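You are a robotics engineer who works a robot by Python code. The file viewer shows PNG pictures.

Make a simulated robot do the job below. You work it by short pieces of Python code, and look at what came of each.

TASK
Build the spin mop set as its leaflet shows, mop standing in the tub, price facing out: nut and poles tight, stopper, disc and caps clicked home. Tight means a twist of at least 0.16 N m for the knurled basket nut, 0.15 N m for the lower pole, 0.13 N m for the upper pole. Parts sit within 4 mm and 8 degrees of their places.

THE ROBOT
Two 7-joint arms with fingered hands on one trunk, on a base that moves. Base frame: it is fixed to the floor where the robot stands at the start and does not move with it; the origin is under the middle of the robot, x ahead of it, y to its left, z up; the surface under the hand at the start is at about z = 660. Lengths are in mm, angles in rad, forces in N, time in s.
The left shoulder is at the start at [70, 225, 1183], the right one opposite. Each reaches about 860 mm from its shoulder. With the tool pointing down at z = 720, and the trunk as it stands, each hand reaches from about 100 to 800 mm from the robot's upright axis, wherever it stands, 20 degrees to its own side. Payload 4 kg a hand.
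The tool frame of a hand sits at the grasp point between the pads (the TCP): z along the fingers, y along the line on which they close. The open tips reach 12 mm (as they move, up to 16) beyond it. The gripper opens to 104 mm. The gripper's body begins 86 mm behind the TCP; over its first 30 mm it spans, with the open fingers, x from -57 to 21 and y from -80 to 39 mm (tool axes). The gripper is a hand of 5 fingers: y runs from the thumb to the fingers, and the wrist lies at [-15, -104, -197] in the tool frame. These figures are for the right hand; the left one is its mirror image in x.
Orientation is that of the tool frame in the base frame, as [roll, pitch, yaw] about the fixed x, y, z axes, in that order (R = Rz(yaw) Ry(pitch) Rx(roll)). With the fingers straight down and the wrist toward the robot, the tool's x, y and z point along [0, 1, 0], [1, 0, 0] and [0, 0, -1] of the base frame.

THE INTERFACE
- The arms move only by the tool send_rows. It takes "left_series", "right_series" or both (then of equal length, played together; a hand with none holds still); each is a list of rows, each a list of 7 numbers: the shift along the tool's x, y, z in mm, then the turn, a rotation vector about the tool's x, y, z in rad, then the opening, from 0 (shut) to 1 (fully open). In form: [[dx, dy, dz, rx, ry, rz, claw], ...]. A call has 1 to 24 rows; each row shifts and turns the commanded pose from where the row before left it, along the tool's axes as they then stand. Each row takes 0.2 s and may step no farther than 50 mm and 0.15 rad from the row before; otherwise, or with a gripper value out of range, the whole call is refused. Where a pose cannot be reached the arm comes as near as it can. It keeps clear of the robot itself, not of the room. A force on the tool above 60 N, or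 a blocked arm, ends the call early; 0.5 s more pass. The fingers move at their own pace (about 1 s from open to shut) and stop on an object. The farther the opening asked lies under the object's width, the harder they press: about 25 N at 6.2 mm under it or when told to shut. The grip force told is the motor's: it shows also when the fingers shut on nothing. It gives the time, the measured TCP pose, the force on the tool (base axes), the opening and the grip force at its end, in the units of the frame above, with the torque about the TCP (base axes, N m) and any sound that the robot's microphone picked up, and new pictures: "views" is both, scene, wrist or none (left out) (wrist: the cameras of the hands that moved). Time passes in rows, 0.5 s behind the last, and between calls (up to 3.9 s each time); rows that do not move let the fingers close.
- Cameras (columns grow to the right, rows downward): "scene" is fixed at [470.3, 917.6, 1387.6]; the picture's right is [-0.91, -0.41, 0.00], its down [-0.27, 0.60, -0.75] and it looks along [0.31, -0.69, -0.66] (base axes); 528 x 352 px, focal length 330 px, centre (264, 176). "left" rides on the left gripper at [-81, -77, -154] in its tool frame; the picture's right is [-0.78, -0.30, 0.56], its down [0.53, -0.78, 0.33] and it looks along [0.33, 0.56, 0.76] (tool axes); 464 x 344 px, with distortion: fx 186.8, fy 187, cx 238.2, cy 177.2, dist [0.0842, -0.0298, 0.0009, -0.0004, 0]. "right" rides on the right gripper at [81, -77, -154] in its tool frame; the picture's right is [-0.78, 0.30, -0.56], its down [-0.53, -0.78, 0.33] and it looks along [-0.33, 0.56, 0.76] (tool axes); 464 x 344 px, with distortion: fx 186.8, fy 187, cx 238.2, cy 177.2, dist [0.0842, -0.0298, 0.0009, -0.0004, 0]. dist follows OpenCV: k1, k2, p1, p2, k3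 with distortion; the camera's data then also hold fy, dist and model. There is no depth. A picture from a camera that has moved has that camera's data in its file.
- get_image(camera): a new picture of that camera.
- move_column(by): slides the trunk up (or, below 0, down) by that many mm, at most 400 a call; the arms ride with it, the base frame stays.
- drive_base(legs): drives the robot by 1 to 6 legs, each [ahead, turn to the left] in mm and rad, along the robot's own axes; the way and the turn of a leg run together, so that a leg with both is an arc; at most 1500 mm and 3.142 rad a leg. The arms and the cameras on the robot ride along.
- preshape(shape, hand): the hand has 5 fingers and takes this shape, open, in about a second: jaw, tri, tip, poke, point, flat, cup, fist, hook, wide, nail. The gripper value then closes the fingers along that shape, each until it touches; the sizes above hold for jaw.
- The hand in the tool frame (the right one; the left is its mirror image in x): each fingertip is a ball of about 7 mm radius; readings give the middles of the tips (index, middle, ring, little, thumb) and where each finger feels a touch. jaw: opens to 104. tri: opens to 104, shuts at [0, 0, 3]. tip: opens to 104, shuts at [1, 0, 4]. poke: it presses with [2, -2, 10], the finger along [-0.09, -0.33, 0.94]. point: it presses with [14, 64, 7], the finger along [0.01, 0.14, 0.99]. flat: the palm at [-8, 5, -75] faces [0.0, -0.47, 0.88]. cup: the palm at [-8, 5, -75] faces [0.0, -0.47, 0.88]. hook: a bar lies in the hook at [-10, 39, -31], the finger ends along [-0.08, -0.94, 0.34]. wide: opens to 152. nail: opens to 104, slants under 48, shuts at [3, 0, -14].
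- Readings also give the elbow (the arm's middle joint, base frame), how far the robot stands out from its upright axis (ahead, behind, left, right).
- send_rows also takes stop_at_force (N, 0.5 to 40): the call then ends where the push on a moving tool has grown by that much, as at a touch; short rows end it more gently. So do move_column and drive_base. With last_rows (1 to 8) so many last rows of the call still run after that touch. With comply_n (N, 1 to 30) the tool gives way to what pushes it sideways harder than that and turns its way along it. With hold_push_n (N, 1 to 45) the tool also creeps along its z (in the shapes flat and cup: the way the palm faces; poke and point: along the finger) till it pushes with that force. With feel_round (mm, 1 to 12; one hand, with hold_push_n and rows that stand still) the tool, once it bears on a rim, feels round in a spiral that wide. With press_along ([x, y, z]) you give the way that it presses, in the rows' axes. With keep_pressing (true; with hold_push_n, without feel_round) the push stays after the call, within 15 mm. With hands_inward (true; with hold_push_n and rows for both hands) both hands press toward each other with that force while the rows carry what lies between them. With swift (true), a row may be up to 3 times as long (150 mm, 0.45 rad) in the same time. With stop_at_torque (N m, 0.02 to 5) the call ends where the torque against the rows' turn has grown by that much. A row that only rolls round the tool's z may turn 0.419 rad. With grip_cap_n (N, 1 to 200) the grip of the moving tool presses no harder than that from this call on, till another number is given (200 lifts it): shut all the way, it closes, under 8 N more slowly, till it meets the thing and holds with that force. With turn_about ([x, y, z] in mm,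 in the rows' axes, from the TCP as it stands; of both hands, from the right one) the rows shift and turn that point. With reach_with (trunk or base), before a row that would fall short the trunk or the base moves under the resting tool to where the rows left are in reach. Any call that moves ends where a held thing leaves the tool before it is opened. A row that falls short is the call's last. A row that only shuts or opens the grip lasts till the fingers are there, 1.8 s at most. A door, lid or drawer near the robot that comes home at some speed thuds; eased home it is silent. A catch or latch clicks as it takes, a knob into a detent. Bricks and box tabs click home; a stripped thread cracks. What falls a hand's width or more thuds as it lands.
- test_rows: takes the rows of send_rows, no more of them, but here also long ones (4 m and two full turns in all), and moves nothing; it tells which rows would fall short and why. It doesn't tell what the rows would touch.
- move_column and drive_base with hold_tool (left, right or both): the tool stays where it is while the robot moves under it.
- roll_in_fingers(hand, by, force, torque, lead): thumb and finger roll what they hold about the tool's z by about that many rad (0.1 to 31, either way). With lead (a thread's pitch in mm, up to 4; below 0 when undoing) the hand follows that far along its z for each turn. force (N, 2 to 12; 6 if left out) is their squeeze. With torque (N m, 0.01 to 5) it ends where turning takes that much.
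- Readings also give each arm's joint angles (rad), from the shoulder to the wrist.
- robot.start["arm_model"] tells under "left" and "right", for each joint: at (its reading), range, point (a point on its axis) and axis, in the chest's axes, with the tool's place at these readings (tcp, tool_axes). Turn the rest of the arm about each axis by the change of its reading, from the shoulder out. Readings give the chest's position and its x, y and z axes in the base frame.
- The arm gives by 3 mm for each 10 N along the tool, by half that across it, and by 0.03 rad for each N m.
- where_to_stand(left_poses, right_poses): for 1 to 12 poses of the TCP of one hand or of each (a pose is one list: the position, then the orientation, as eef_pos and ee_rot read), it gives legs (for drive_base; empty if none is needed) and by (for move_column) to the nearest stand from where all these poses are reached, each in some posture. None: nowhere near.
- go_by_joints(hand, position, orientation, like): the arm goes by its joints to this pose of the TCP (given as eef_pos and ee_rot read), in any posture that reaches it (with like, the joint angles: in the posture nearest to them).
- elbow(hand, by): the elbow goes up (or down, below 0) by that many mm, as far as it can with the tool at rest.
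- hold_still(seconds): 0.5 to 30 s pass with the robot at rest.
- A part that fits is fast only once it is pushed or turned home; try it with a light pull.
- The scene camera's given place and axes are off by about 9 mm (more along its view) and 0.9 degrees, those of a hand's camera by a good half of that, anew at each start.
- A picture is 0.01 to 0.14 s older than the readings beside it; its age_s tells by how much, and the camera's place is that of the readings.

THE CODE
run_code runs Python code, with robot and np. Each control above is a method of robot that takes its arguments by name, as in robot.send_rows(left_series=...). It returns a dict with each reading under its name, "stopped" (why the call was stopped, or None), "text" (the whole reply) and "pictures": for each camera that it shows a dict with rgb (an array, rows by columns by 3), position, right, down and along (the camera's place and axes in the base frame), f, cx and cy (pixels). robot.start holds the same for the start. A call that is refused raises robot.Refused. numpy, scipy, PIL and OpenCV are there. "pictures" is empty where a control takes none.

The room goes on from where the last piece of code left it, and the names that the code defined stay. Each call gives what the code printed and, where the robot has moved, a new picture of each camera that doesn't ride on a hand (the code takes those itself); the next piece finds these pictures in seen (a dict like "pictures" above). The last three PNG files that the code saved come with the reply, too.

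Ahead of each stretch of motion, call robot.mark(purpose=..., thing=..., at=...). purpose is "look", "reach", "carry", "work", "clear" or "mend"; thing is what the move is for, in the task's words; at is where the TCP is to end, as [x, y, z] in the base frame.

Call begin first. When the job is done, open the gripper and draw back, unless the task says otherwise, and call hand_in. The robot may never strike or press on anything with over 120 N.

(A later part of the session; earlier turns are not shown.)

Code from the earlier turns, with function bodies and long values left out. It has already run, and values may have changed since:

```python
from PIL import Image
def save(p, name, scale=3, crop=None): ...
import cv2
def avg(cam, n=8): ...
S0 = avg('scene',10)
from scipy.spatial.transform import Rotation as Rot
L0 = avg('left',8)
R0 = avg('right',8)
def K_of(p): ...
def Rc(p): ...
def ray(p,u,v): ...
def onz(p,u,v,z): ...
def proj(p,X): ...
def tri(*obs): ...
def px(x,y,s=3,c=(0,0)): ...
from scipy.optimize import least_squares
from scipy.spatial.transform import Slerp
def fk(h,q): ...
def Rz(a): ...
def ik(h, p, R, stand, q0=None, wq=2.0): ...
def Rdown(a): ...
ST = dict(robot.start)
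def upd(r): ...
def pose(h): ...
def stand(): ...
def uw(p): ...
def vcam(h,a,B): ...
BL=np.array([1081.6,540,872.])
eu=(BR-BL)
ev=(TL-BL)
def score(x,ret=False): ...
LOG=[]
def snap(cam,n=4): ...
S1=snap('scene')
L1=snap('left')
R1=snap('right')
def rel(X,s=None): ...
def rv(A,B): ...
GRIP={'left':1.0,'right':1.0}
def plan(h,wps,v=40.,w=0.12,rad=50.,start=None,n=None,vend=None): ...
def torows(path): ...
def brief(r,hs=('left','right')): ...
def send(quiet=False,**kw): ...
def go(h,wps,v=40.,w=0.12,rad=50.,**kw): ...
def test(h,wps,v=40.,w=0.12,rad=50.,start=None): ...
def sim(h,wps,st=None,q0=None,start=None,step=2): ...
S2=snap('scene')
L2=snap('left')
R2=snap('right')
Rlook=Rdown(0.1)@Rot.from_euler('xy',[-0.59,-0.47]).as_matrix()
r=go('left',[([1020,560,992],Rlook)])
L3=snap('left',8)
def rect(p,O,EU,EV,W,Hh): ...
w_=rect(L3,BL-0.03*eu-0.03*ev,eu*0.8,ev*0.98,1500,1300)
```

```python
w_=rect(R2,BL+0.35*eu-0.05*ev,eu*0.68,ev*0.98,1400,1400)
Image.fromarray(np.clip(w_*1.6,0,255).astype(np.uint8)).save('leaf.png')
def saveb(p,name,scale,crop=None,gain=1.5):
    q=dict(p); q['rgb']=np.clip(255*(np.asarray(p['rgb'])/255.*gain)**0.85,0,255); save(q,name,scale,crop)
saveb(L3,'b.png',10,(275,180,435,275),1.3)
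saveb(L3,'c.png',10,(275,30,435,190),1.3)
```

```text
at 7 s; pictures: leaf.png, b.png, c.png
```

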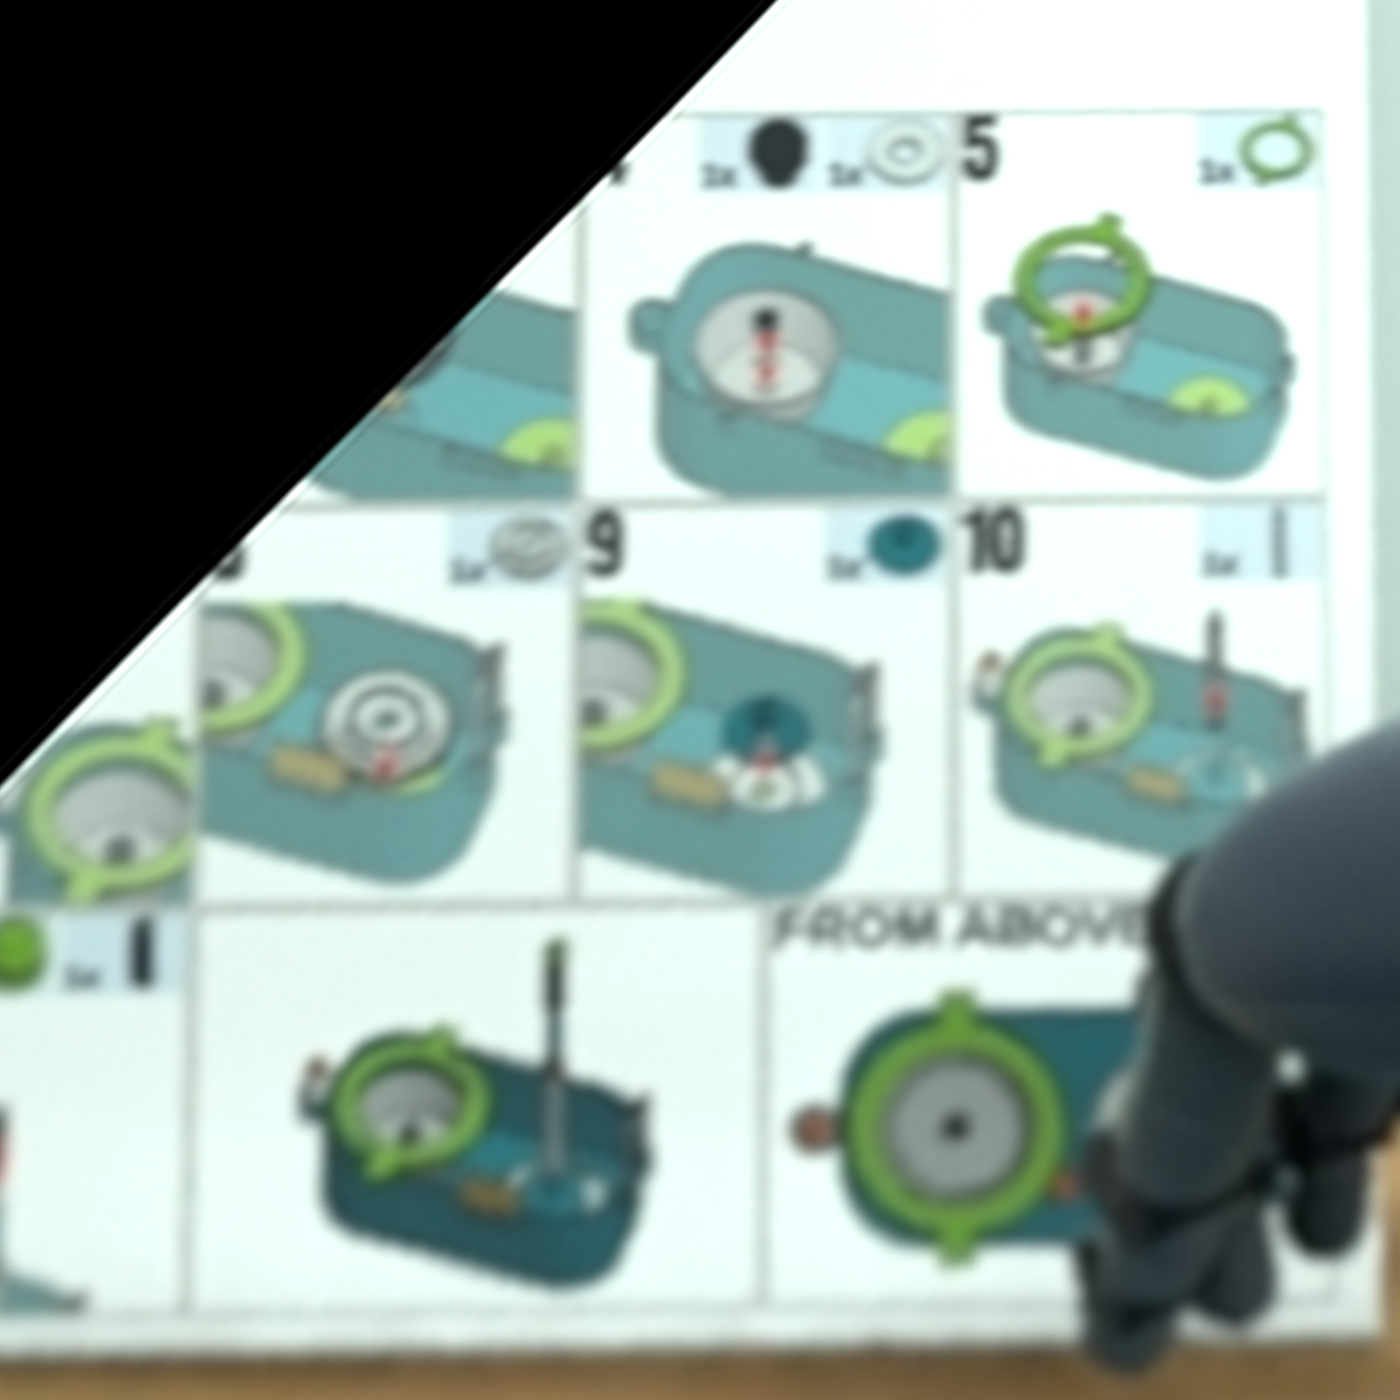

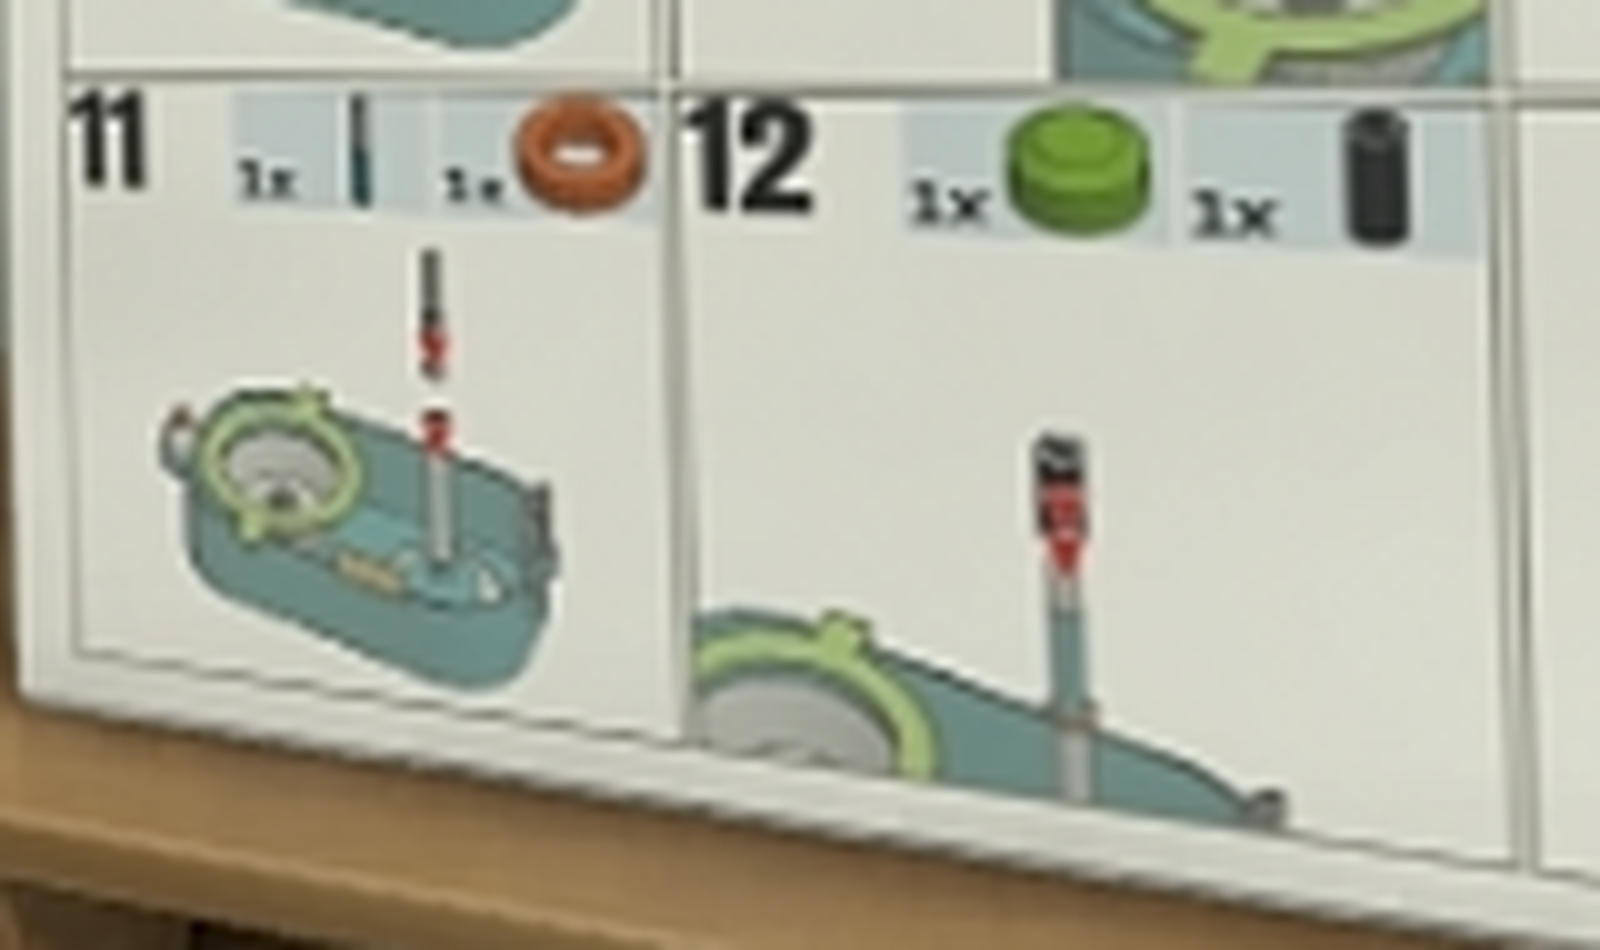

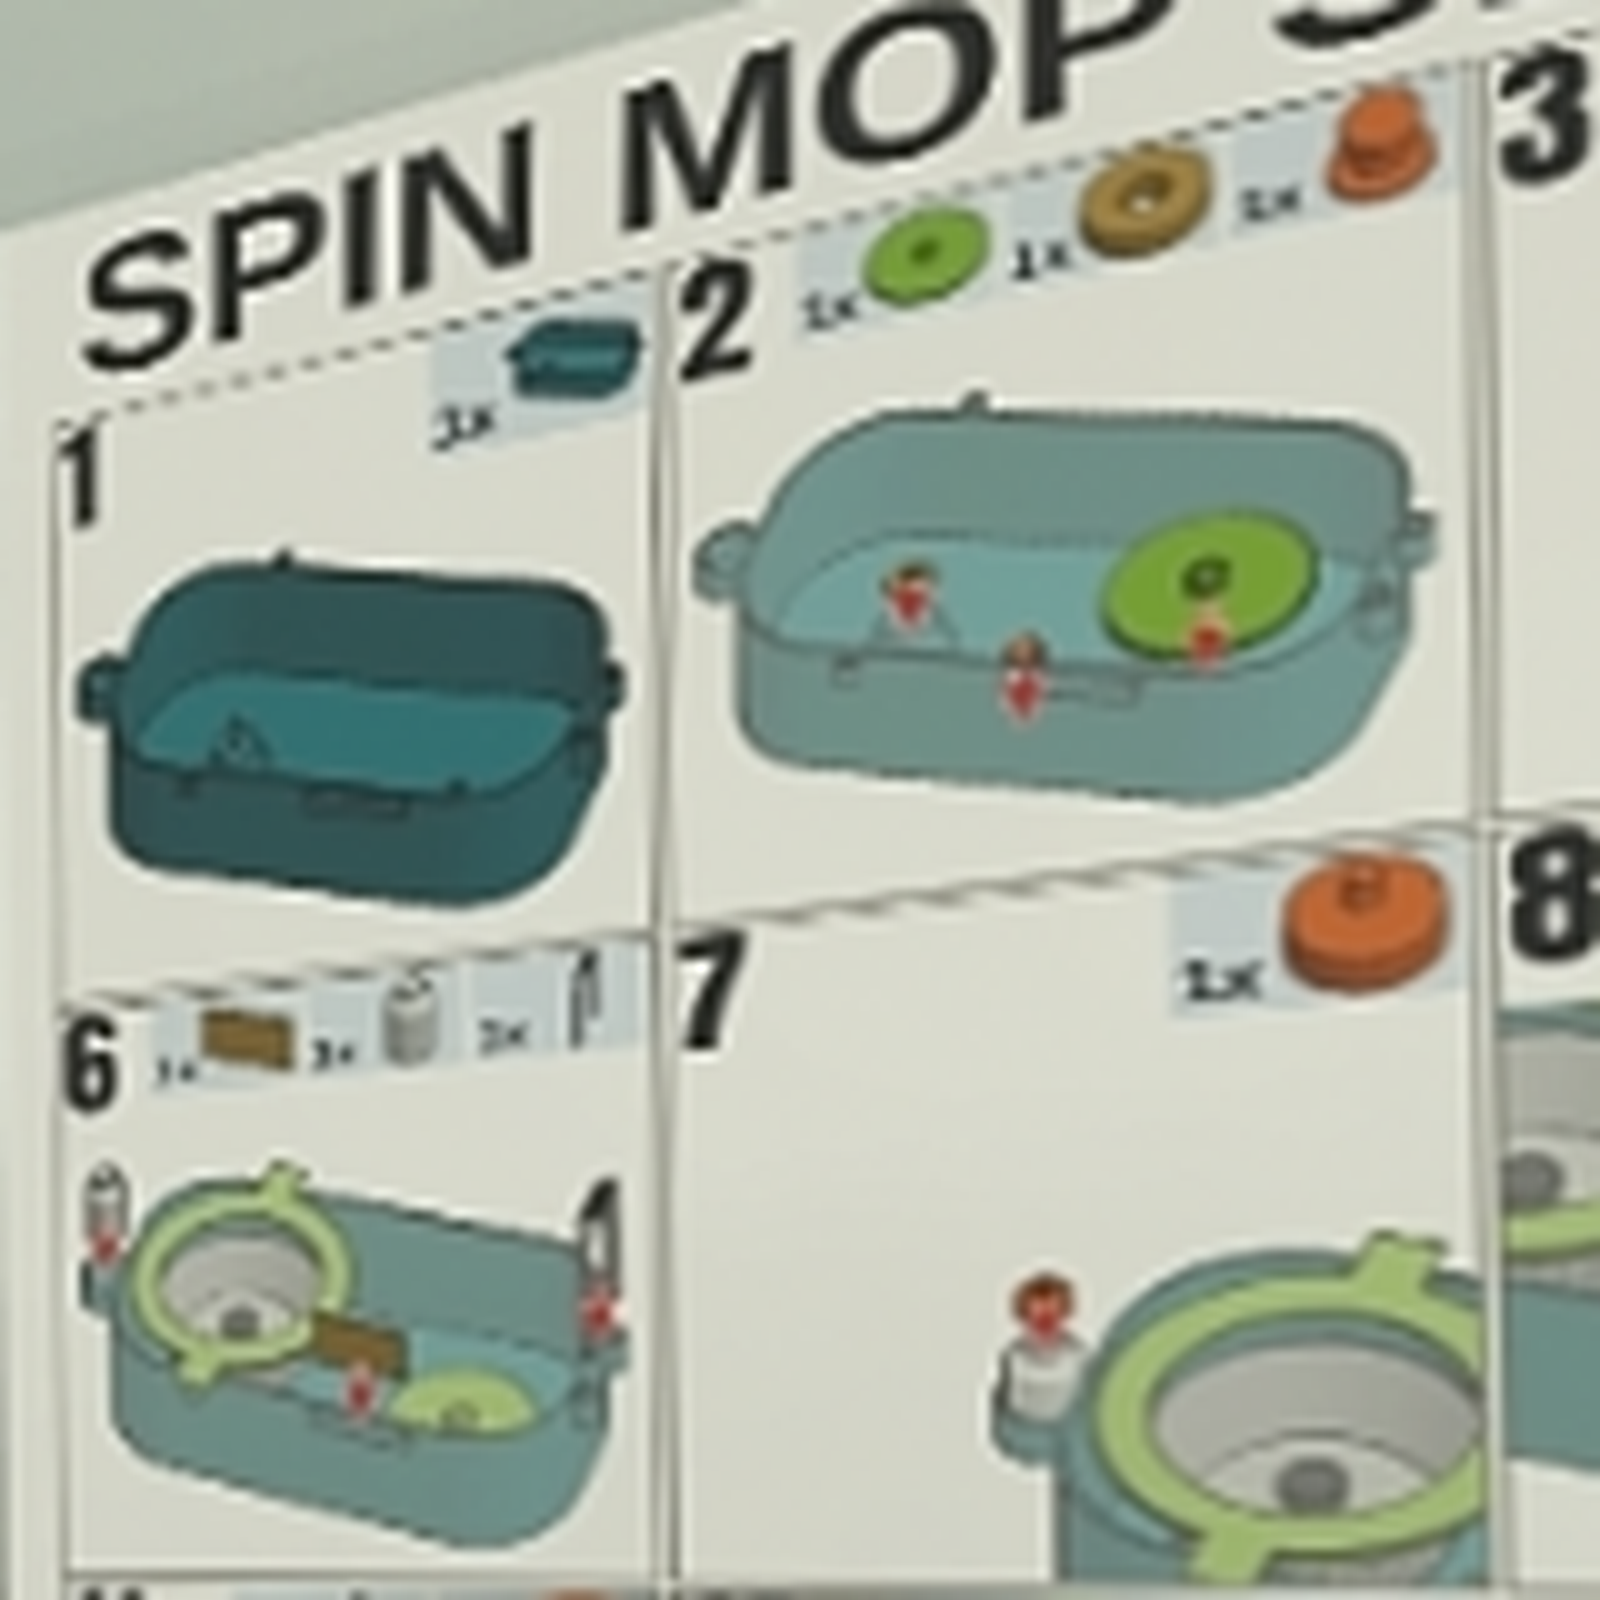

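```python
OBS={}
def ob(name,p,x,y,s=3,c=(0,0),sig=1.0):
    OBS.setdefault(name,{})[p['id']]=(*px(x,y,s,c),sig)
for p,d in [(S0,dict(leafTL=(40,158),leafBL=(287,527),leafBR=(646,320),leafTR=(506,27),collar=(990,482),bottle=(937,398),gknob=(906,762),washer=(1103,476),shaft=(641,603),bFL=(926,668),bNL=(1043,728),bNR=(1198,503),sockF=(759,597),sockB=(517,468),pin=(788,533),ocap=(834,312),stopper=(874,289),tstud=(792,893))),
 (L0,dict(leafTL=(150,37),leafBL=(413,320),leafBR=(700,62),collar=(1162,353),bottle=(1083,190),sock1=(914,162),sock2=(882,97),gknob=(702,684),shaft=(595,440),bFL=(824,592),bNL=(862,742))),
 (R0,dict(collar=(441,483),bottle=(528,357),sock1=(484,173),sock2=(555,146),washer=(435,653),ocap=(787,423),bNR=(350,822),brass=(649,217))),
 (L1,dict(shaft=(929,338),sockF=(880,459),sockB=(897,77),pin=(1370,295),gknob=(1033,733),tstud=(757,708),bFL=(1294,671),bNL=(1338,937),leafBL=(683,107))),
 (R1,dict(shaft=(351,262),sockB=(567,154),drain=(334,492),pin=(508,578),sock1=(661,742),sock2=(741,666),bottle=(643,888),collar=(492,991),ocap=(914,833),stopper=(960,916),brass=(803,561),bFL=(94,681),leafBR=(828,424),leafTR=(1303,120))),
 (L2,dict(shaft=(1059,485),sockF=(1065,725),sockB=(1031,174),drain=(1339,622),tstud=(838,942),leafBL=(742,186))),
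 (R2,dict(shaft=(171,403),sockB=(457,261),drain=(157,681),pin=(388,770),sock2=(662,957),leafBR=(783,576),leafTR=(1390,252))),
 (L3,dict(leafTL=(825,160),leafBL=(832,748)))]:
    for k,(x,y) in d.items(): ob(k,p,x,y)
CAL={c:np.zeros(6) for c in ('scene','left','right')}
NOM={'left':np.array([-81,-77,-154.]),'right':np.array([81,-77,-154.])}
def cal(p,C=None):
    C=C or CAL; x=C[p['cam']]; q=dict(p)
    M=Rc(p); U,_,Vt=np.linalg.svd(M); M=U@Vt
    q['position']=np.array(p['position'],float)+M.T@x[:3]
    q['right'],q['down'],q['along']=Rot.from_rotvec(x[3:]).as_matrix()@M
    return q
def fproj(p,X):
    c=(np.atleast_2d(X)-p['position'])@Rc(p).T; x=c[:,0]/c[:,2]; y=c[:,1]/c[:,2]
    if 'dist' in p:
        k1,k2,p1,p2,k3=p['dist']; r2=x*x+y*y; f=1+k1*r2+k2*r2*r2
        x,y=x*f+2*p1*x*y+p2*(r2+2*x*x), y*f+p1*(r2+2*y*y)+2*p2*x*y
    return np.c_[p['f']*x+p['cx'],p.get('fy',p['f'])*y+p['cy']]
PT={}; KNOWN=[]; ZP={}
def BA(verbose=True):
    names=[n for n in OBS if len(OBS[n])>=2 or n in ZP]
    for n in names:
        if n not in PT:
            o=[(cal(LOG[i]),u,v) for i,(u,v,s) in OBS[n].items()]
            PT[n]=tri(*o)[0] if len(o)>1 else onz(*o[0],ZP[n][0])
    cams=['scene','left','right']
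    by={}
    for j,n in enumerate(names):
        for i,o in OBS[n].items(): by.setdefault(i,[]).append((j,*o))
    by={i:np.array(v) for i,v in by.items()}
    ids=sorted(by)
    def f(x):
        C={c:x[6*k:6*k+6]*[1,1,1,1e-3,1e-3,1e-3] for k,c in enumerate(cams)}; X=x[18:].reshape(-1,3)
        r=[x[:6]/[6,6,10,10,10,10],x[6:12]/[3,3,5,6,6,6],x[12:18]/[3,3,5,6,6,6]]
        for i in ids:
            o=by[i]; r.append(((fproj(cal(LOG[i],C),X[o[:,0].astype(int)])-o[:,1:3])/o[:,3:4]).ravel())
        for i,Xk,u,v,s in KNOWN: r.append((fproj(cal(LOG[i],C),Xk)[0]-[u,v])/s)
        for n,(z,s) in ZP.items():
            if n in names: r.append([(X[names.index(n),2]-z)/s])
        return np.concatenate(r)
    x0=np.r_[np.concatenate([CAL[c]*[1,1,1,1e3,1e3,1e3] for c in cams]),np.concatenate([PT[n] for n in names])]
    s=least_squares(f,x0,loss='soft_l1',max_nfev=40)
    for k,c in enumerate(cams): CAL[c]=s.x[6*k:6*k+6]*[1,1,1,1e-3,1e-3,1e-3]
    cov=np.linalg.pinv(s.jac.T@s.jac); sd=np.sqrt(np.diag(cov))
    for k,c in enumerate(cams): print(c,s.x[6*k:6*k+6],'+-',sd[6*k:6*k+6])
    for j,n in enumerate(names):
        PT[n]=s.x[18+3*j:21+3*j]
        if verbose is True or (verbose and n in verbose): print(n,PT[n].round(1),'+-',sd[18+3*j:21+3*j].round(1),{i:round(float(np.linalg.norm(fproj(cal(LOG[i]),PT[n])[0]-o[:2])),1) for i,o in OBS[n].items()})
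    if KNOWN: print('known',[(i,(fproj(cal(LOG[i]),Xk)[0]-[u,v]).round(1).tolist()) for i,Xk,u,v,s in KNOWN])
BA()
from PIL import ImageDraw
def tile(p,uv,half=14,scale=10,marks=(),circ=(),gain=1.5,label=''):
    x0=int(round(uv[0]))-half; y0=int(round(uv[1]))-half
    a=np.clip(255*(np.asarray(p['rgb'])/255.*gain)**0.8,0,255).astype(np.uint8)
    im=Image.fromarray(a).crop((x0,y0,x0+2*half,y0+2*half)).resize((2*half*scale,)*2,Image.BICUBIC)
    d=ImageDraw.Draw(im)
    for m in marks:
        x,y=(m[0]-x0+0.5)*scale,(m[1]-y0+0.5)*scale
        d.line([x-5,y,x+5,y],fill=(255,0,0)); d.line([x,y-5,x,y+5],fill=(255,0,0))
    for c in circ:
        for m in c:
            x,y=(m[0]-x0+0.5)*scale,(m[1]-y0+0.5)*scale; d.ellipse([x-1,y-1,x+1,y+1],fill=(255,0,255))
    d.text((3,3),label,fill=(255,255,0))
    return im,(x0,y0)
def montage(ts,name,cols=5):
    W=ts[0].width; im=Image.new('RGB',(W*min(cols,len(ts)),W*int(np.ceil(len(ts)/cols))))
    for i,t in enumerate(ts): im.paste(t,(W*(i%cols),W*(i//cols)))
    im.save(name)
def circle(c,r,n=36,ax=(0,0,1)):
    ax=np.array(ax,float); ax/=np.linalg.norm(ax); a=np.cross(ax,[0,1,0] if abs(ax[1])<0.9 else [1,0,0]); a/=np.linalg.norm(a); b=np.cross(ax,a)
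    t=np.linspace(0,2*np.pi,n,endpoint=False); return np.array(c,float)+r*(np.outer(np.cos(t),a)+np.outer(np.sin(t),b))
def ball(p,c,r,n=24): return fproj(p,circle(c,r,n,np.array(c)-p['position']))
ts=[]
for p,h in ((L0,'left'),(R0,'right')):
    tips=p['tcp']+np.array(robot.start[h+'_fingertips'])@p['Rt'].T; q=cal(p)
    for k in (0,4):
        ts.append(tile(p,fproj(q,tips[k])[0],30,12,fproj(q,tips),[ball(q,t,7) for t in tips],2.0)[0])
montage(ts,'a.png',2)
```

```text
scene [ 3.9   0.74  5.2  -2.31  3.79  5.3 ] +- [4.1  4.39 3.56 4.88 4.75 3.73]
left [  2.12  -0.2    3.31   1.67  -7.97 -11.84] +- [2.67 2.17 2.47 3.91 3.44 3.69]
right [ 0.6  -1.55 -5.81  0.93 -0.14 -2.92] +- [2.4  2.69 3.03 4.02 4.67 2.9 ]
leafTL [1228.6  504.5 1124.3] +- [5.3 2.9 2.5] {0: 0.3, 1: 0.2, 9: 0.2}
leafBL [1084.5  535.3  862.8] +- [4.3 2.7 3.6] {0: 0.3, 1: 1.5, 4: 0.2, 7: 0.5, 9: 0.5}
leafBR [998.1 124.9 863.3] +- [4.8 3.3 4.2] {0: 1.0, 1: 0.7, 5: 1.1, 8: 0.6}
leafTR [1138.5   95.2 1125.6] +- [6.  3.8 3.4] {0: 0.7, 5: 0.4, 8: 0.5}
collar [631.1  -0.4 670.9] +- [3.4 3.1 4.6] {0: 0.5, 1: 0.3, 2: 0.1, 5: 0.3}
bottle [708.4  -3.2 765.5] +- [3.6 3.1 4. ] {0: 0.4, 1: 0.7, 2: 0.3, 5: 0.6}
gknob [588.  416.2 684.4] +- [2.9 2.7 4.5] {0: 0.2, 1: 0.8, 4: 0.5}
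washer [515.7 -65.2 671.7] +- [3.7 3.5 6.5] {0: 0.1, 2: 0.1}
shaft [847.  407.4 756.6] +- [3.  2.6 3.5] {0: 0.6, 1: 0.3, 4: 0.5, 5: 0.3, 7: 0.8, 8: 0.5}
bFL [613.3 286.7 657.1] +- [2.9 2.5 4.4] {0: 0.4, 1: 0.4, 4: 0.4, 5: 0.5}
bNL [491.4 313.9 660.8] +- [2.8 2.6 4.6] {0: 0.3, 1: 0.3, 4: 0.3}
bNR [409.8 -79.1 658. ] +- [3.2 3.5 7. ] {0: 0.7, 2: 0.3}
sockF [714.  434.  844.3] +- [2.4 2.5 3.5] {0: 0.2, 4: 0.3, 7: 0.2}
sockB [977.4 381.2 846.6] +- [3.5 2.7 3.2] {0: 0.6, 4: 0.6, 5: 0.5, 7: 0.4, 8: 0.2}
pin [804.5 191.8 685.8] +- [3.5 2.9 4.8] {0: 0.9, 4: 0.8, 5: 0.5, 8: 1.1}
ocap [ 943.  -271.3  677.6] +- [6.9 7.7 7.9] {0: 1.4, 2: 0.7, 5: 0.5}
stopper [ 903.5 -326.1  703.4] +- [11.8 22.1 16.9] {0: 0.1, 5: 0.0}
tstud [616.4 586.2 727.5] +- [2.6 2.9 4.2] {0: 0.3, 4: 1.3, 7: 0.7}
sock1 [744.6  70.4 840.3] +- [3.7 2.8 3.5] {1: 0.3, 2: 0.1, 5: 0.1}
sock2 [811.9  55.9 842. ] +- [3.3 2.9 3.3] {1: 0.6, 2: 0.4, 5: 1.4, 8: 0.3}
brass [1083.4   -4.4  665.8] +- [11.   4.6  9. ] {2: 0.0, 5: 0.0}
drain [764.5 311.5 674.1] +- [3.  2.6 5. ] {5: 0.4, 7: 1.4, 8: 0.7}
at 7 s; pictures: a.png
```

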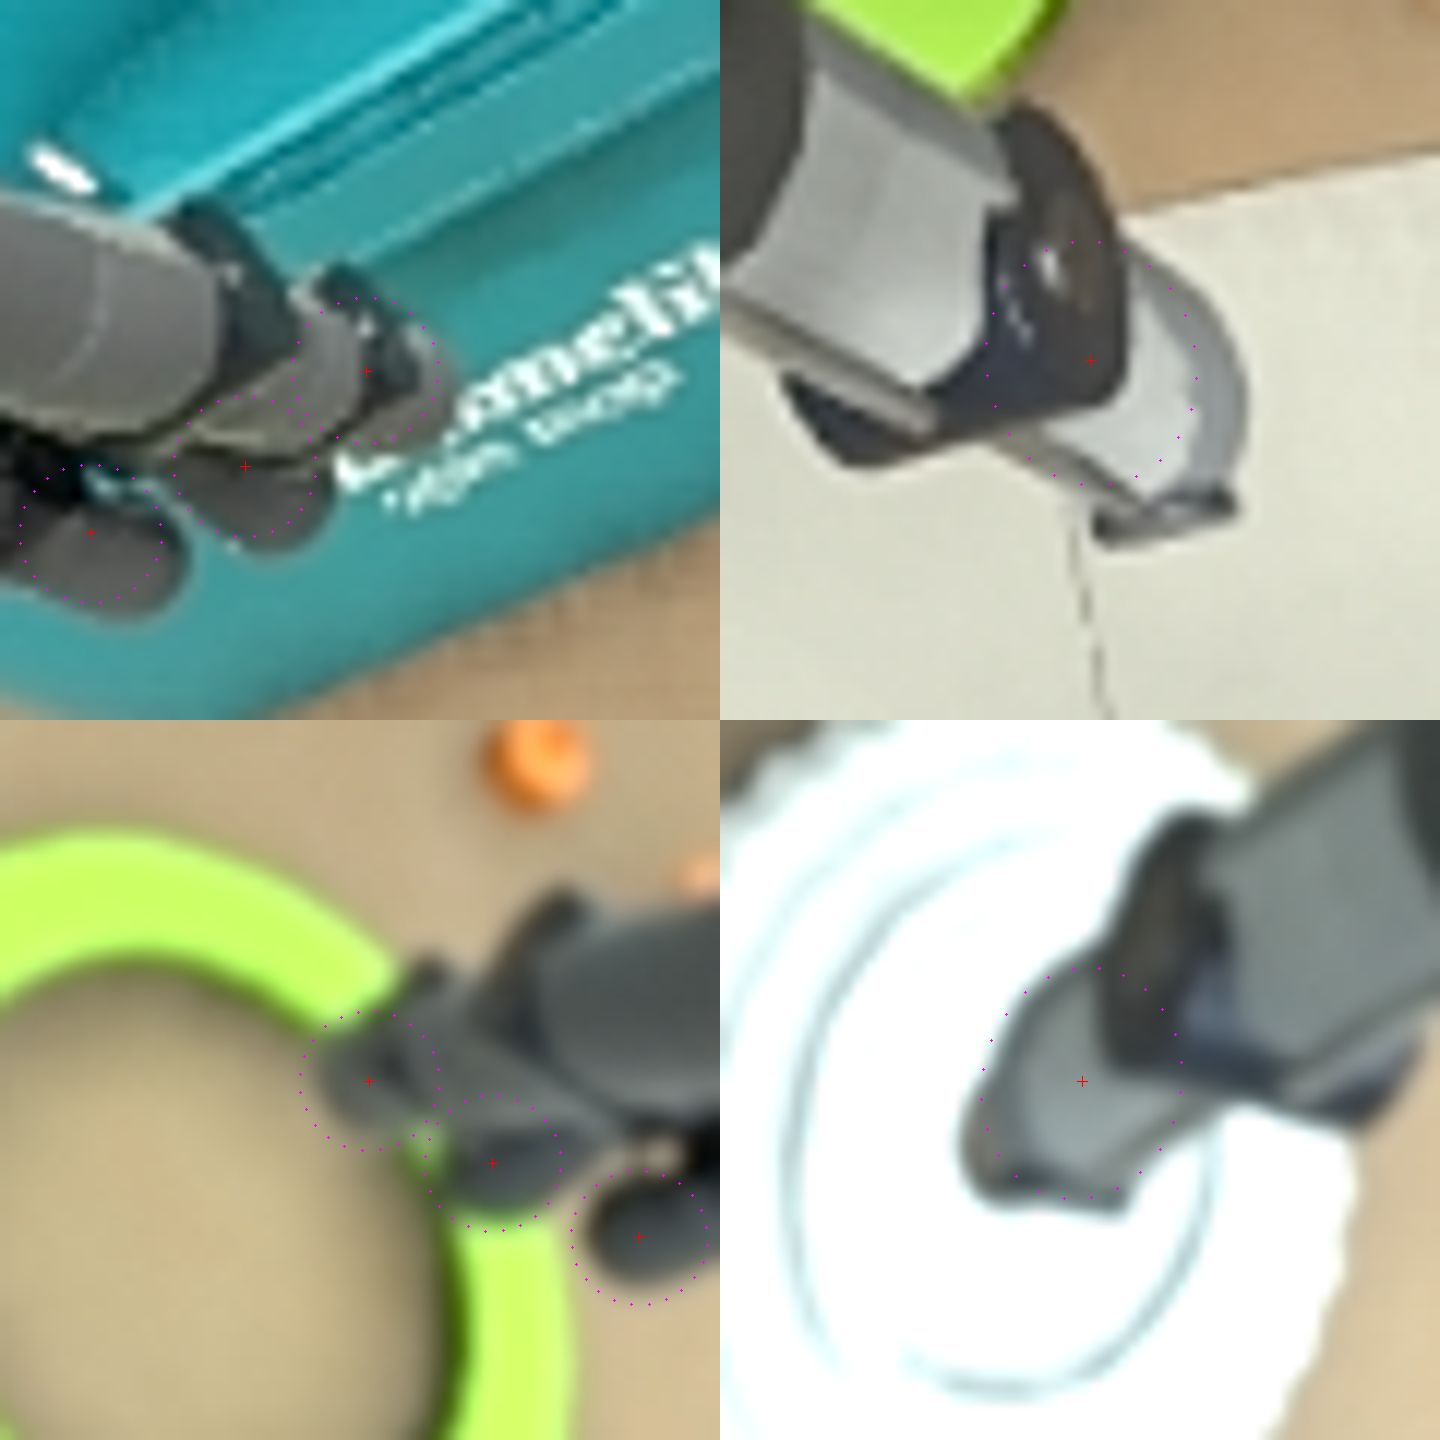

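```python
def tipsW(p,h,tips=None): return p['tcp']+np.array(robot.start[h+'_fingertips'] if tips is None else tips)@p['Rt'].T
for p,h,offs in ((L0,'left',[(2.8,2.0),(2.2,2.2),(2.7,2.1)]),(R0,'right',[(0.5,-0.5),(1,0),(0.3,-0.7)])):
    T=tipsW(p,h); uv=fproj(cal(p),T)
    for k,o in enumerate(offs): KNOWN.append((p['id'],T[k],*(uv[k]+o),1.0))
BA(False)
TILES=[]
def tiles(items,name,half=12,scale=10,cols=6,gain=1.5,rad={}):
    TILES.clear(); ts=[]
    for n,p in items:
        X=PT[n] if isinstance(n,str) else n; q=cal(p); uv=fproj(q,X)[0]
        cc=[fproj(q,circle(X,r,24)) for r in rad.get(n,[])] if isinstance(n,str) else []
        t,o=tile(p,uv,half,scale,[uv],cc,gain,'%d %s p%d'%(len(ts),n if isinstance(n,str) else '',p['id']))
        ts.append(t); TILES.append((n,p,o,scale,2*half*scale,cols))
    montage(ts,name,cols)
def click(x,y,sig=0.5,name=None):
    W,cols=TILES[0][4],TILES[0][5]; k=int(y//W)*cols+int(x//W); n,p,o,s,_,_=TILES[k]
    u,v=o[0]+(x%W)/s-0.5,o[1]+(y%W)/s-0.5
    if name: n=name
    if isinstance(n,str): OBS.setdefault(n,{})[p['id']]=(u,v,sig)
    else: KNOWN.append((p['id'],n,u,v,sig))
items=[(n,LOG[i]) for n in ('shaft','sockF','sockB','pin','drain','sock1','sock2','gknob') for i in OBS[n]]
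print(len(items))
tiles(items,'a.png',12,10,6,1.8)
```

```text
scene [ 3.14 -0.55  3.16 -1.53  3.17  6.  ] +- [3.94 4.33 3.34 4.63 4.37 3.46]
left [  0.13  -3.23   1.72   7.42  -6.76 -15.96] +- [1.08 1.23 1.93 3.66 3.01 3.06]
right [ 0.15 -0.94 -7.03 -1.85  0.31 -4.62] +- [1.33 1.19 2.53 3.92 4.45 2.54]
known [(1, [-0.8, -0.4]), (1, [-0.1, -0.6]), (1, [-0.5, -0.6]), (2, [-0.1, 0.6]), (2, [-0.7, 0.0]), (2, [-0.0, 0.7])]
31
at 7 s; pictures: a.png
```

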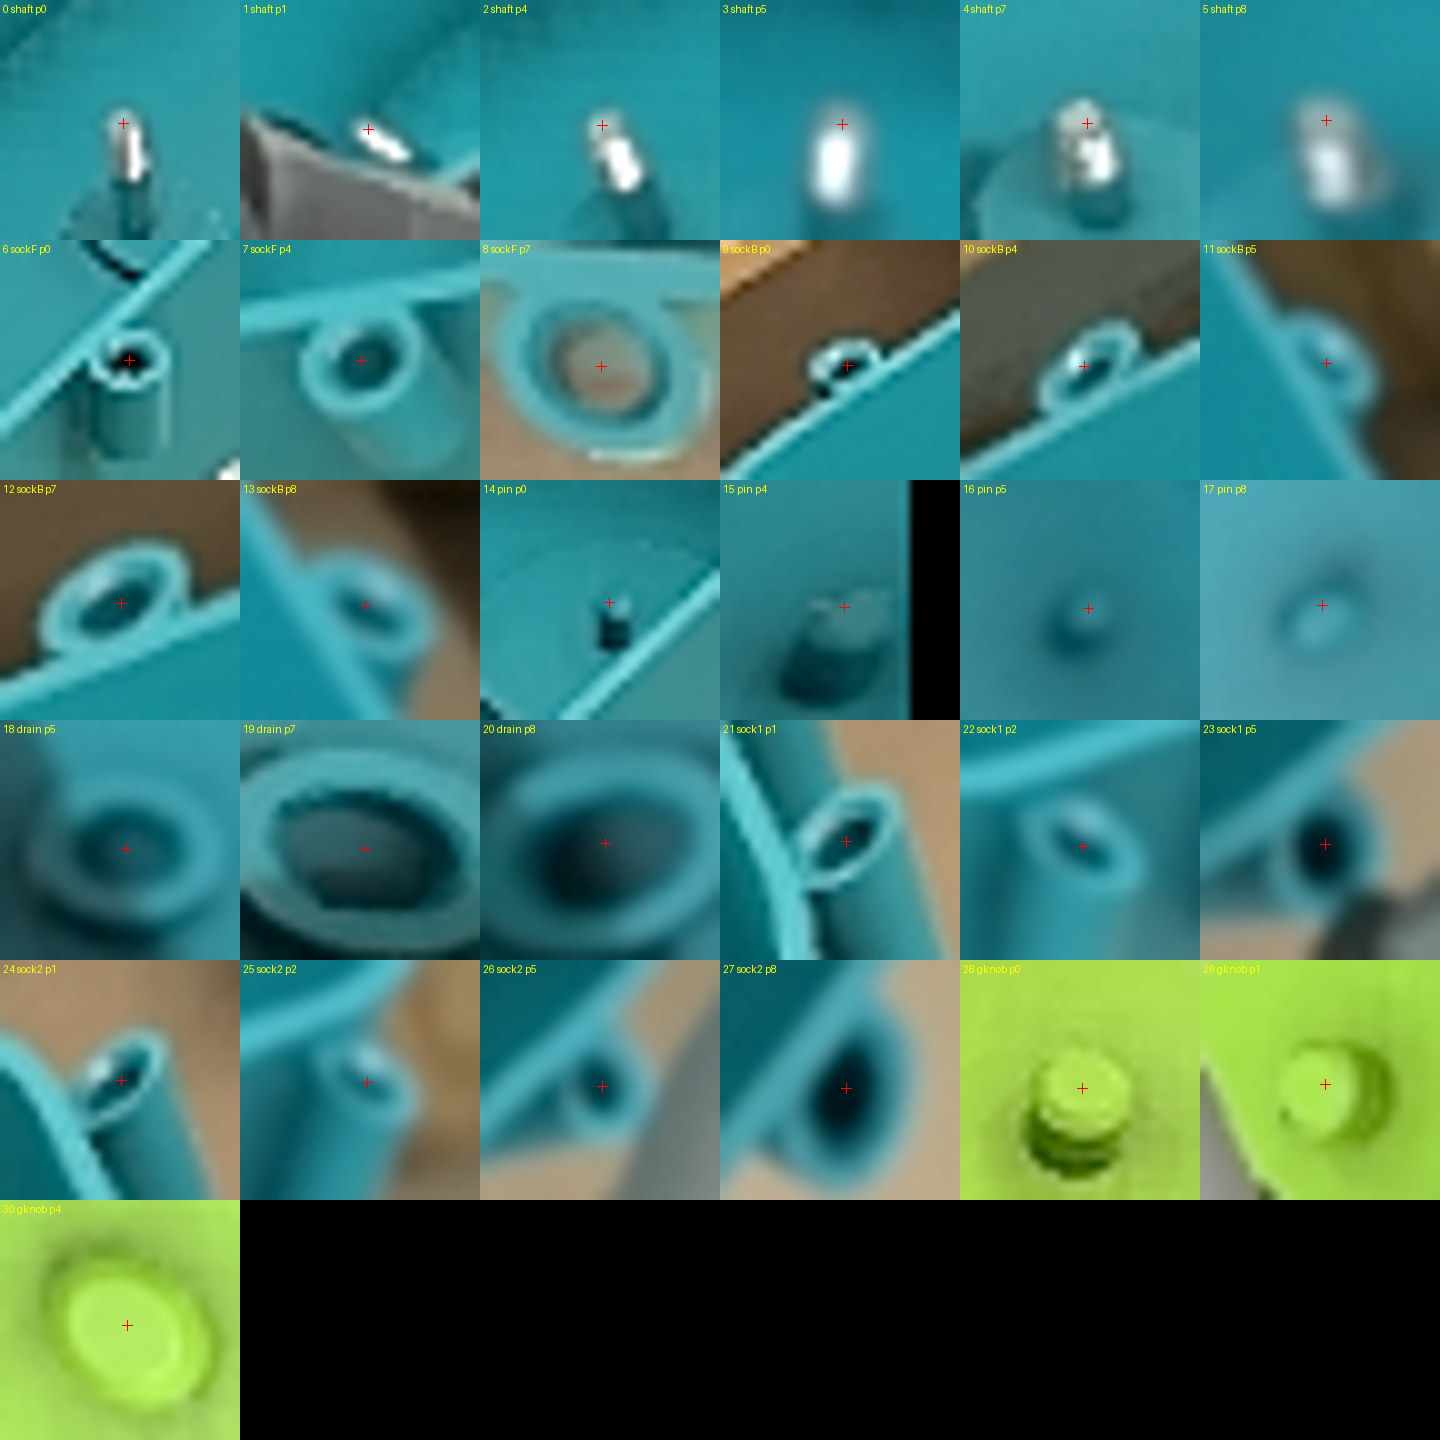

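```python
for xy in [(123,121),(603,126),(840,120),(1080,119),(1325,118),(129,358),(362,360),(600,363),(846,362),(1089,367),(1325,362),(115,598),(367,606),(615,607),(849,614),(1086,612),(1321,615),(127,848),(366,850),(607,850),(848,838),(1083,842),(1326,846),(120,1078),(367,1078),(602,1085),(847,1090),(1084,1088),(1316,1088),(124,1331)]:
    click(*xy,sig=0.4)
BA()
S3=snap('scene')
items=[]
for S,Lp,Rp in ((S0,L0,R0),(S1,L1,R1),(S2,L2,R2)):
    for p,h in ((Lp,'left'),(Rp,'right')):
        T=tipsW(p,h); items+= [(T[4],S),(T[2 if h=='left' else 0],S)]
tiles(items,'a.png',14,12,4,1.8)
```

```text
scene [ 3.06  0.05  2.9  -2.22  3.24  6.84] +- [3.12 3.81 2.52 4.21 3.58 3.02]
left [  0.23  -2.86   1.6    6.67  -6.95 -14.89] +- [0.98 1.13 1.54 2.8  2.55 2.34]
right [ 0.37 -1.38 -6.83 -0.41  0.27 -4.95] +- [1.22 1.   1.89 2.75 3.96 1.62]
leafTL [1229.9  505.5 1125.6] +- [4.1 1.5 1.4] {0: 0.1, 1: 0.2, 9: 0.2}
leafBL [1084.3  536.7  864.1] +- [3.2 1.3 2.7] {0: 0.4, 1: 1.7, 4: 0.1, 7: 0.2, 9: 0.5}
leafBR [997.9 125.6 863.9] +- [4.  2.  3.5] {0: 0.7, 1: 0.8, 5: 1.1, 8: 0.8}
leafTR [1140.8   94.2 1126.3] +- [5.6 2.3 2.2] {0: 0.8, 5: 0.6, 8: 0.7}
collar [630.7   1.1 672.8] +- [1.9 1.7 3.6] {0: 0.6, 1: 0.2, 2: 0.2, 5: 0.5}
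bottle [707.8  -1.9 767.2] +- [2.2 1.6 3.1] {0: 0.2, 1: 0.7, 2: 0.2, 5: 0.7}
gknob [586.6 418.4 689.4] +- [1.3 1.1 2.4] {0: 0.2, 1: 0.3, 4: 0.2}
washer [515.2 -63.9 674.2] +- [2.4 2.3 5.5] {0: 0.2, 2: 0.1}
shaft [846.9 408.7 758.7] +- [1.4 0.9 1.8] {0: 0.2, 1: 0.4, 4: 0.3, 5: 0.1, 7: 0.4, 8: 0.1}
bFL [612.9 287.7 659.2] +- [1.5 1.3 3.5] {0: 0.4, 1: 0.7, 4: 0.5, 5: 0.5}
bNL [490.8 315.  664. ] +- [1.6 1.5 3.7] {0: 0.4, 1: 0.3, 4: 0.4}
bNR [409.7 -77.6 661. ] +- [2.  2.3 6. ] {0: 0.8, 2: 0.3}
sockF [714.7 434.8 846.3] +- [1.1 0.9 1.7] {0: 0.1, 4: 0.1, 7: 0.1}
sockB [977.9 382.1 847.8] +- [1.7 1.  1.7] {0: 0.2, 4: 0.5, 5: 0.2, 7: 0.6, 8: 0.1}
pin [803.  192.3 686. ] +- [1.6 1.  2.4] {0: 0.3, 4: 0.1, 5: 0.2, 8: 0.3}
ocap [ 942.7 -270.4  677.9] +- [5.6 6.4 7.1] {0: 1.7, 2: 0.6, 5: 0.4}
stopper [ 901.4 -321.9  706.2] +- [10.6 20.5 15.8] {0: 0.3, 5: 0.2}
tstud [615.8 587.7 730.2] +- [1.6 1.9 3.5] {0: 0.3, 4: 1.3, 7: 0.8}
sock1 [743.2  71.3 843.1] +- [1.6 0.9 1.7] {1: 0.1, 2: 0.1, 5: 0.1}
sock2 [810.9  57.3 844.2] +- [1.5 0.9 1.6] {1: 0.1, 2: 0.1, 5: 0.1, 8: 0.1}
brass [1081.9   -3.3  667.9] +- [10.2  3.2  8.4] {2: 0.2, 5: 0.1}
drain [763.9 312.2 674.8] +- [1.3 1.  2.5] {5: 0.2, 7: 0.1, 8: 0.3}
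known [(1, [-0.9, -0.5]), (1, [-0.2, -0.8]), (1, [-0.6, -0.8]), (2, [-0.3, 0.6]), (2, [-0.8, 0.1]), (2, [-0.2, 0.7])]
at 7 s; pictures: a.png
```

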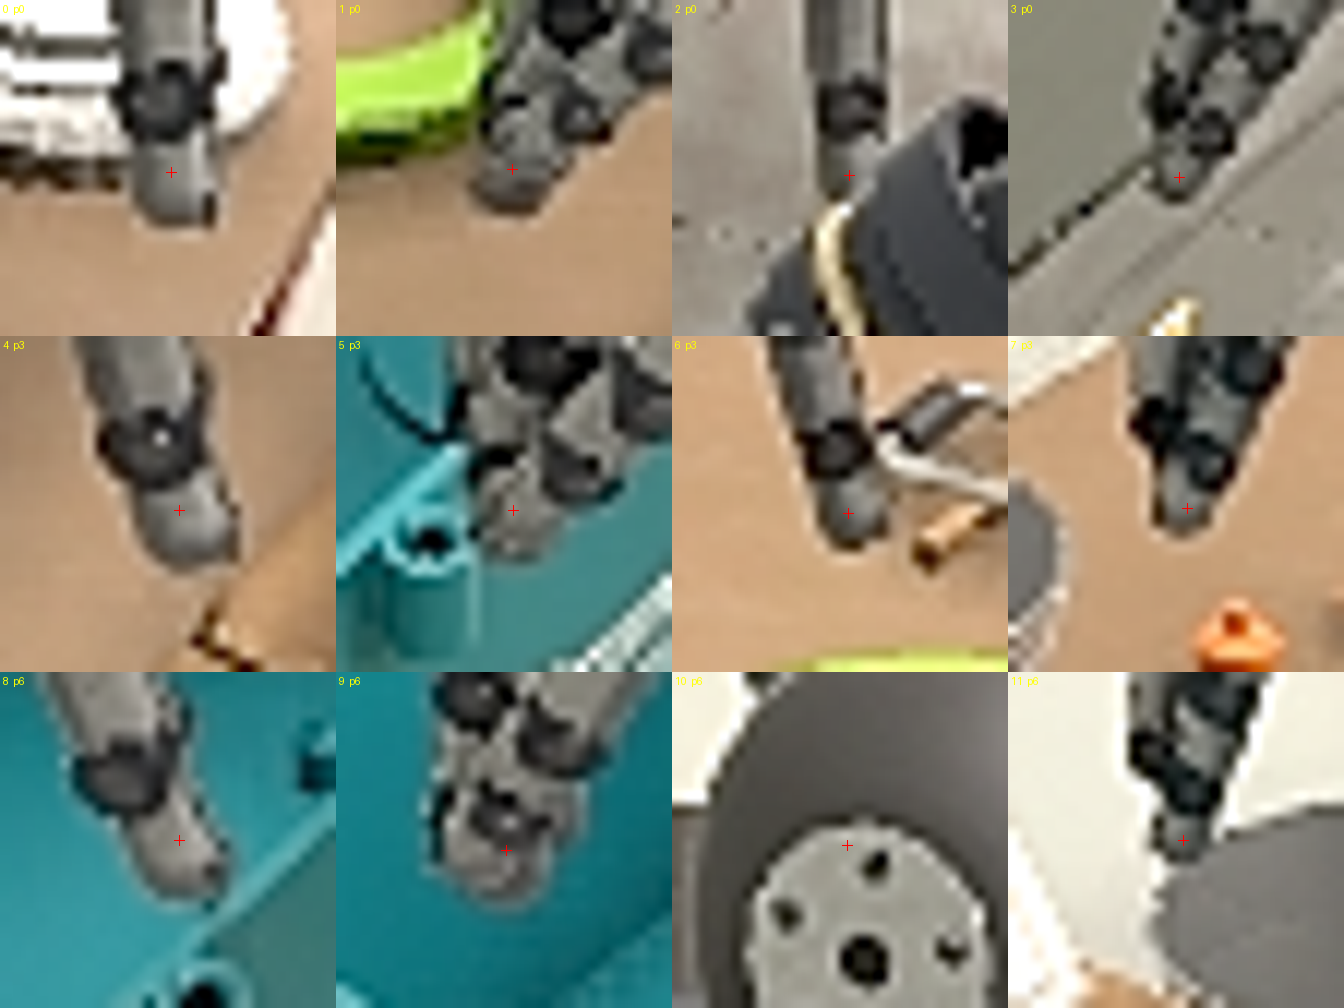

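```python
def tubframe():
    c=(PT['shaft']+PT['pin'])/2; d=PT['shaft']-PT['pin']; a=np.arctan2(d[1],d[0])-np.pi/2
    return np.array([c[0],c[1],0]),a
TC,TA=tubframe(); print(TC,TA)
def T2W(X): return TC+np.array(X,float)@Rz(TA).T
def W2T(X): return (np.array(X,float)-TC)@Rz(TA)
for n in ('shaft','pin','drain','sockF','sockB','sock1','sock2'): print(n,W2T(PT[n]))
def rrect(hu,hw,r,z,n=12):
    o=[]
    for k,(su,sw) in enumerate([(1,1),(-1,1),(-1,-1),(1,-1)]):
        for t in np.linspace(0,np.pi/2,n)+k*np.pi/2: o.append([su*(hu-r)+r*np.cos(t),sw*(hw-r)+r*np.sin(t),z])
    o=np.array(o+[o[0]]); 
    o=np.vstack([np.linspace(a,b,max(2,int(np.linalg.norm(b-a)/12)),endpoint=False) for a,b in zip(o[:-1],o[1:])])
    return T2W(o)
def overlay(p,curves,name=None,scale=3,crop=None,gain=1.4,pts=()):
    q=cal(p); a=np.clip(255*(np.asarray(p['rgb'])/255.*gain)**0.85,0,255).astype(np.uint8)
    im=Image.fromarray(a); x0=y0=0
    if crop: im=im.crop(crop); x0,y0=crop[:2]
    im=im.resize((im.width*scale,im.height*scale),Image.BICUBIC); d=ImageDraw.Draw(im)
    cols=[(255,0,255),(255,255,0),(255,0,0),(0,0,255),(255,255,255)]
    for k,c in enumerate(curves):
        c=np.atleast_2d(c); cc=(c-q['position'])@Rc(q).T; c=c[(cc[:,2]>10)&(np.hypot(cc[:,0],cc[:,1])<1.75*cc[:,2])]
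        if not len(c): continue
        for m in fproj(q,c):
            x,y=(m[0]-x0+0.5)*scale,(m[1]-y0+0.5)*scale; d.ellipse([x-1.2,y-1.2,x+1.2,y+1.2],fill=cols[k%5])
    if name: im.save(name)
    return im
g=PT['gknob']
cv=[rrect(123,230,90,846),rrect(110,216,80,664),circle([*g[:2],670],69,60),circle([*PT['pin'][:2],672],44),circle([*PT['shaft'][:2],725],17),circle(PT['drain'],13),circle(PT['drain'],20),circle([*g[:2],670],13),circle(g,9)]
overlay(S0,cv,'a.png',6,(140,95,345,300)); overlay(L1,cv,'b.png',6,(220,0,464,300)); overlay(R1,cv,'c.png',5,(0,0,270,280))
```

```text
[824.99 300.52   0.  ] -0.20012364829199636
shaft [  0.   110.4  758.66]
pin [  -0.   -110.4   685.95]
drain [-62.21  -0.71 674.83]
sockF [-134.73  109.65  846.3 ]
sockB [133.67 110.35 847.8 ]
sock1 [ -34.58 -240.92  843.14]
sock2 [  34.51 -241.18  844.19]
at 7 s; pictures: a.png, b.png, c.png
```

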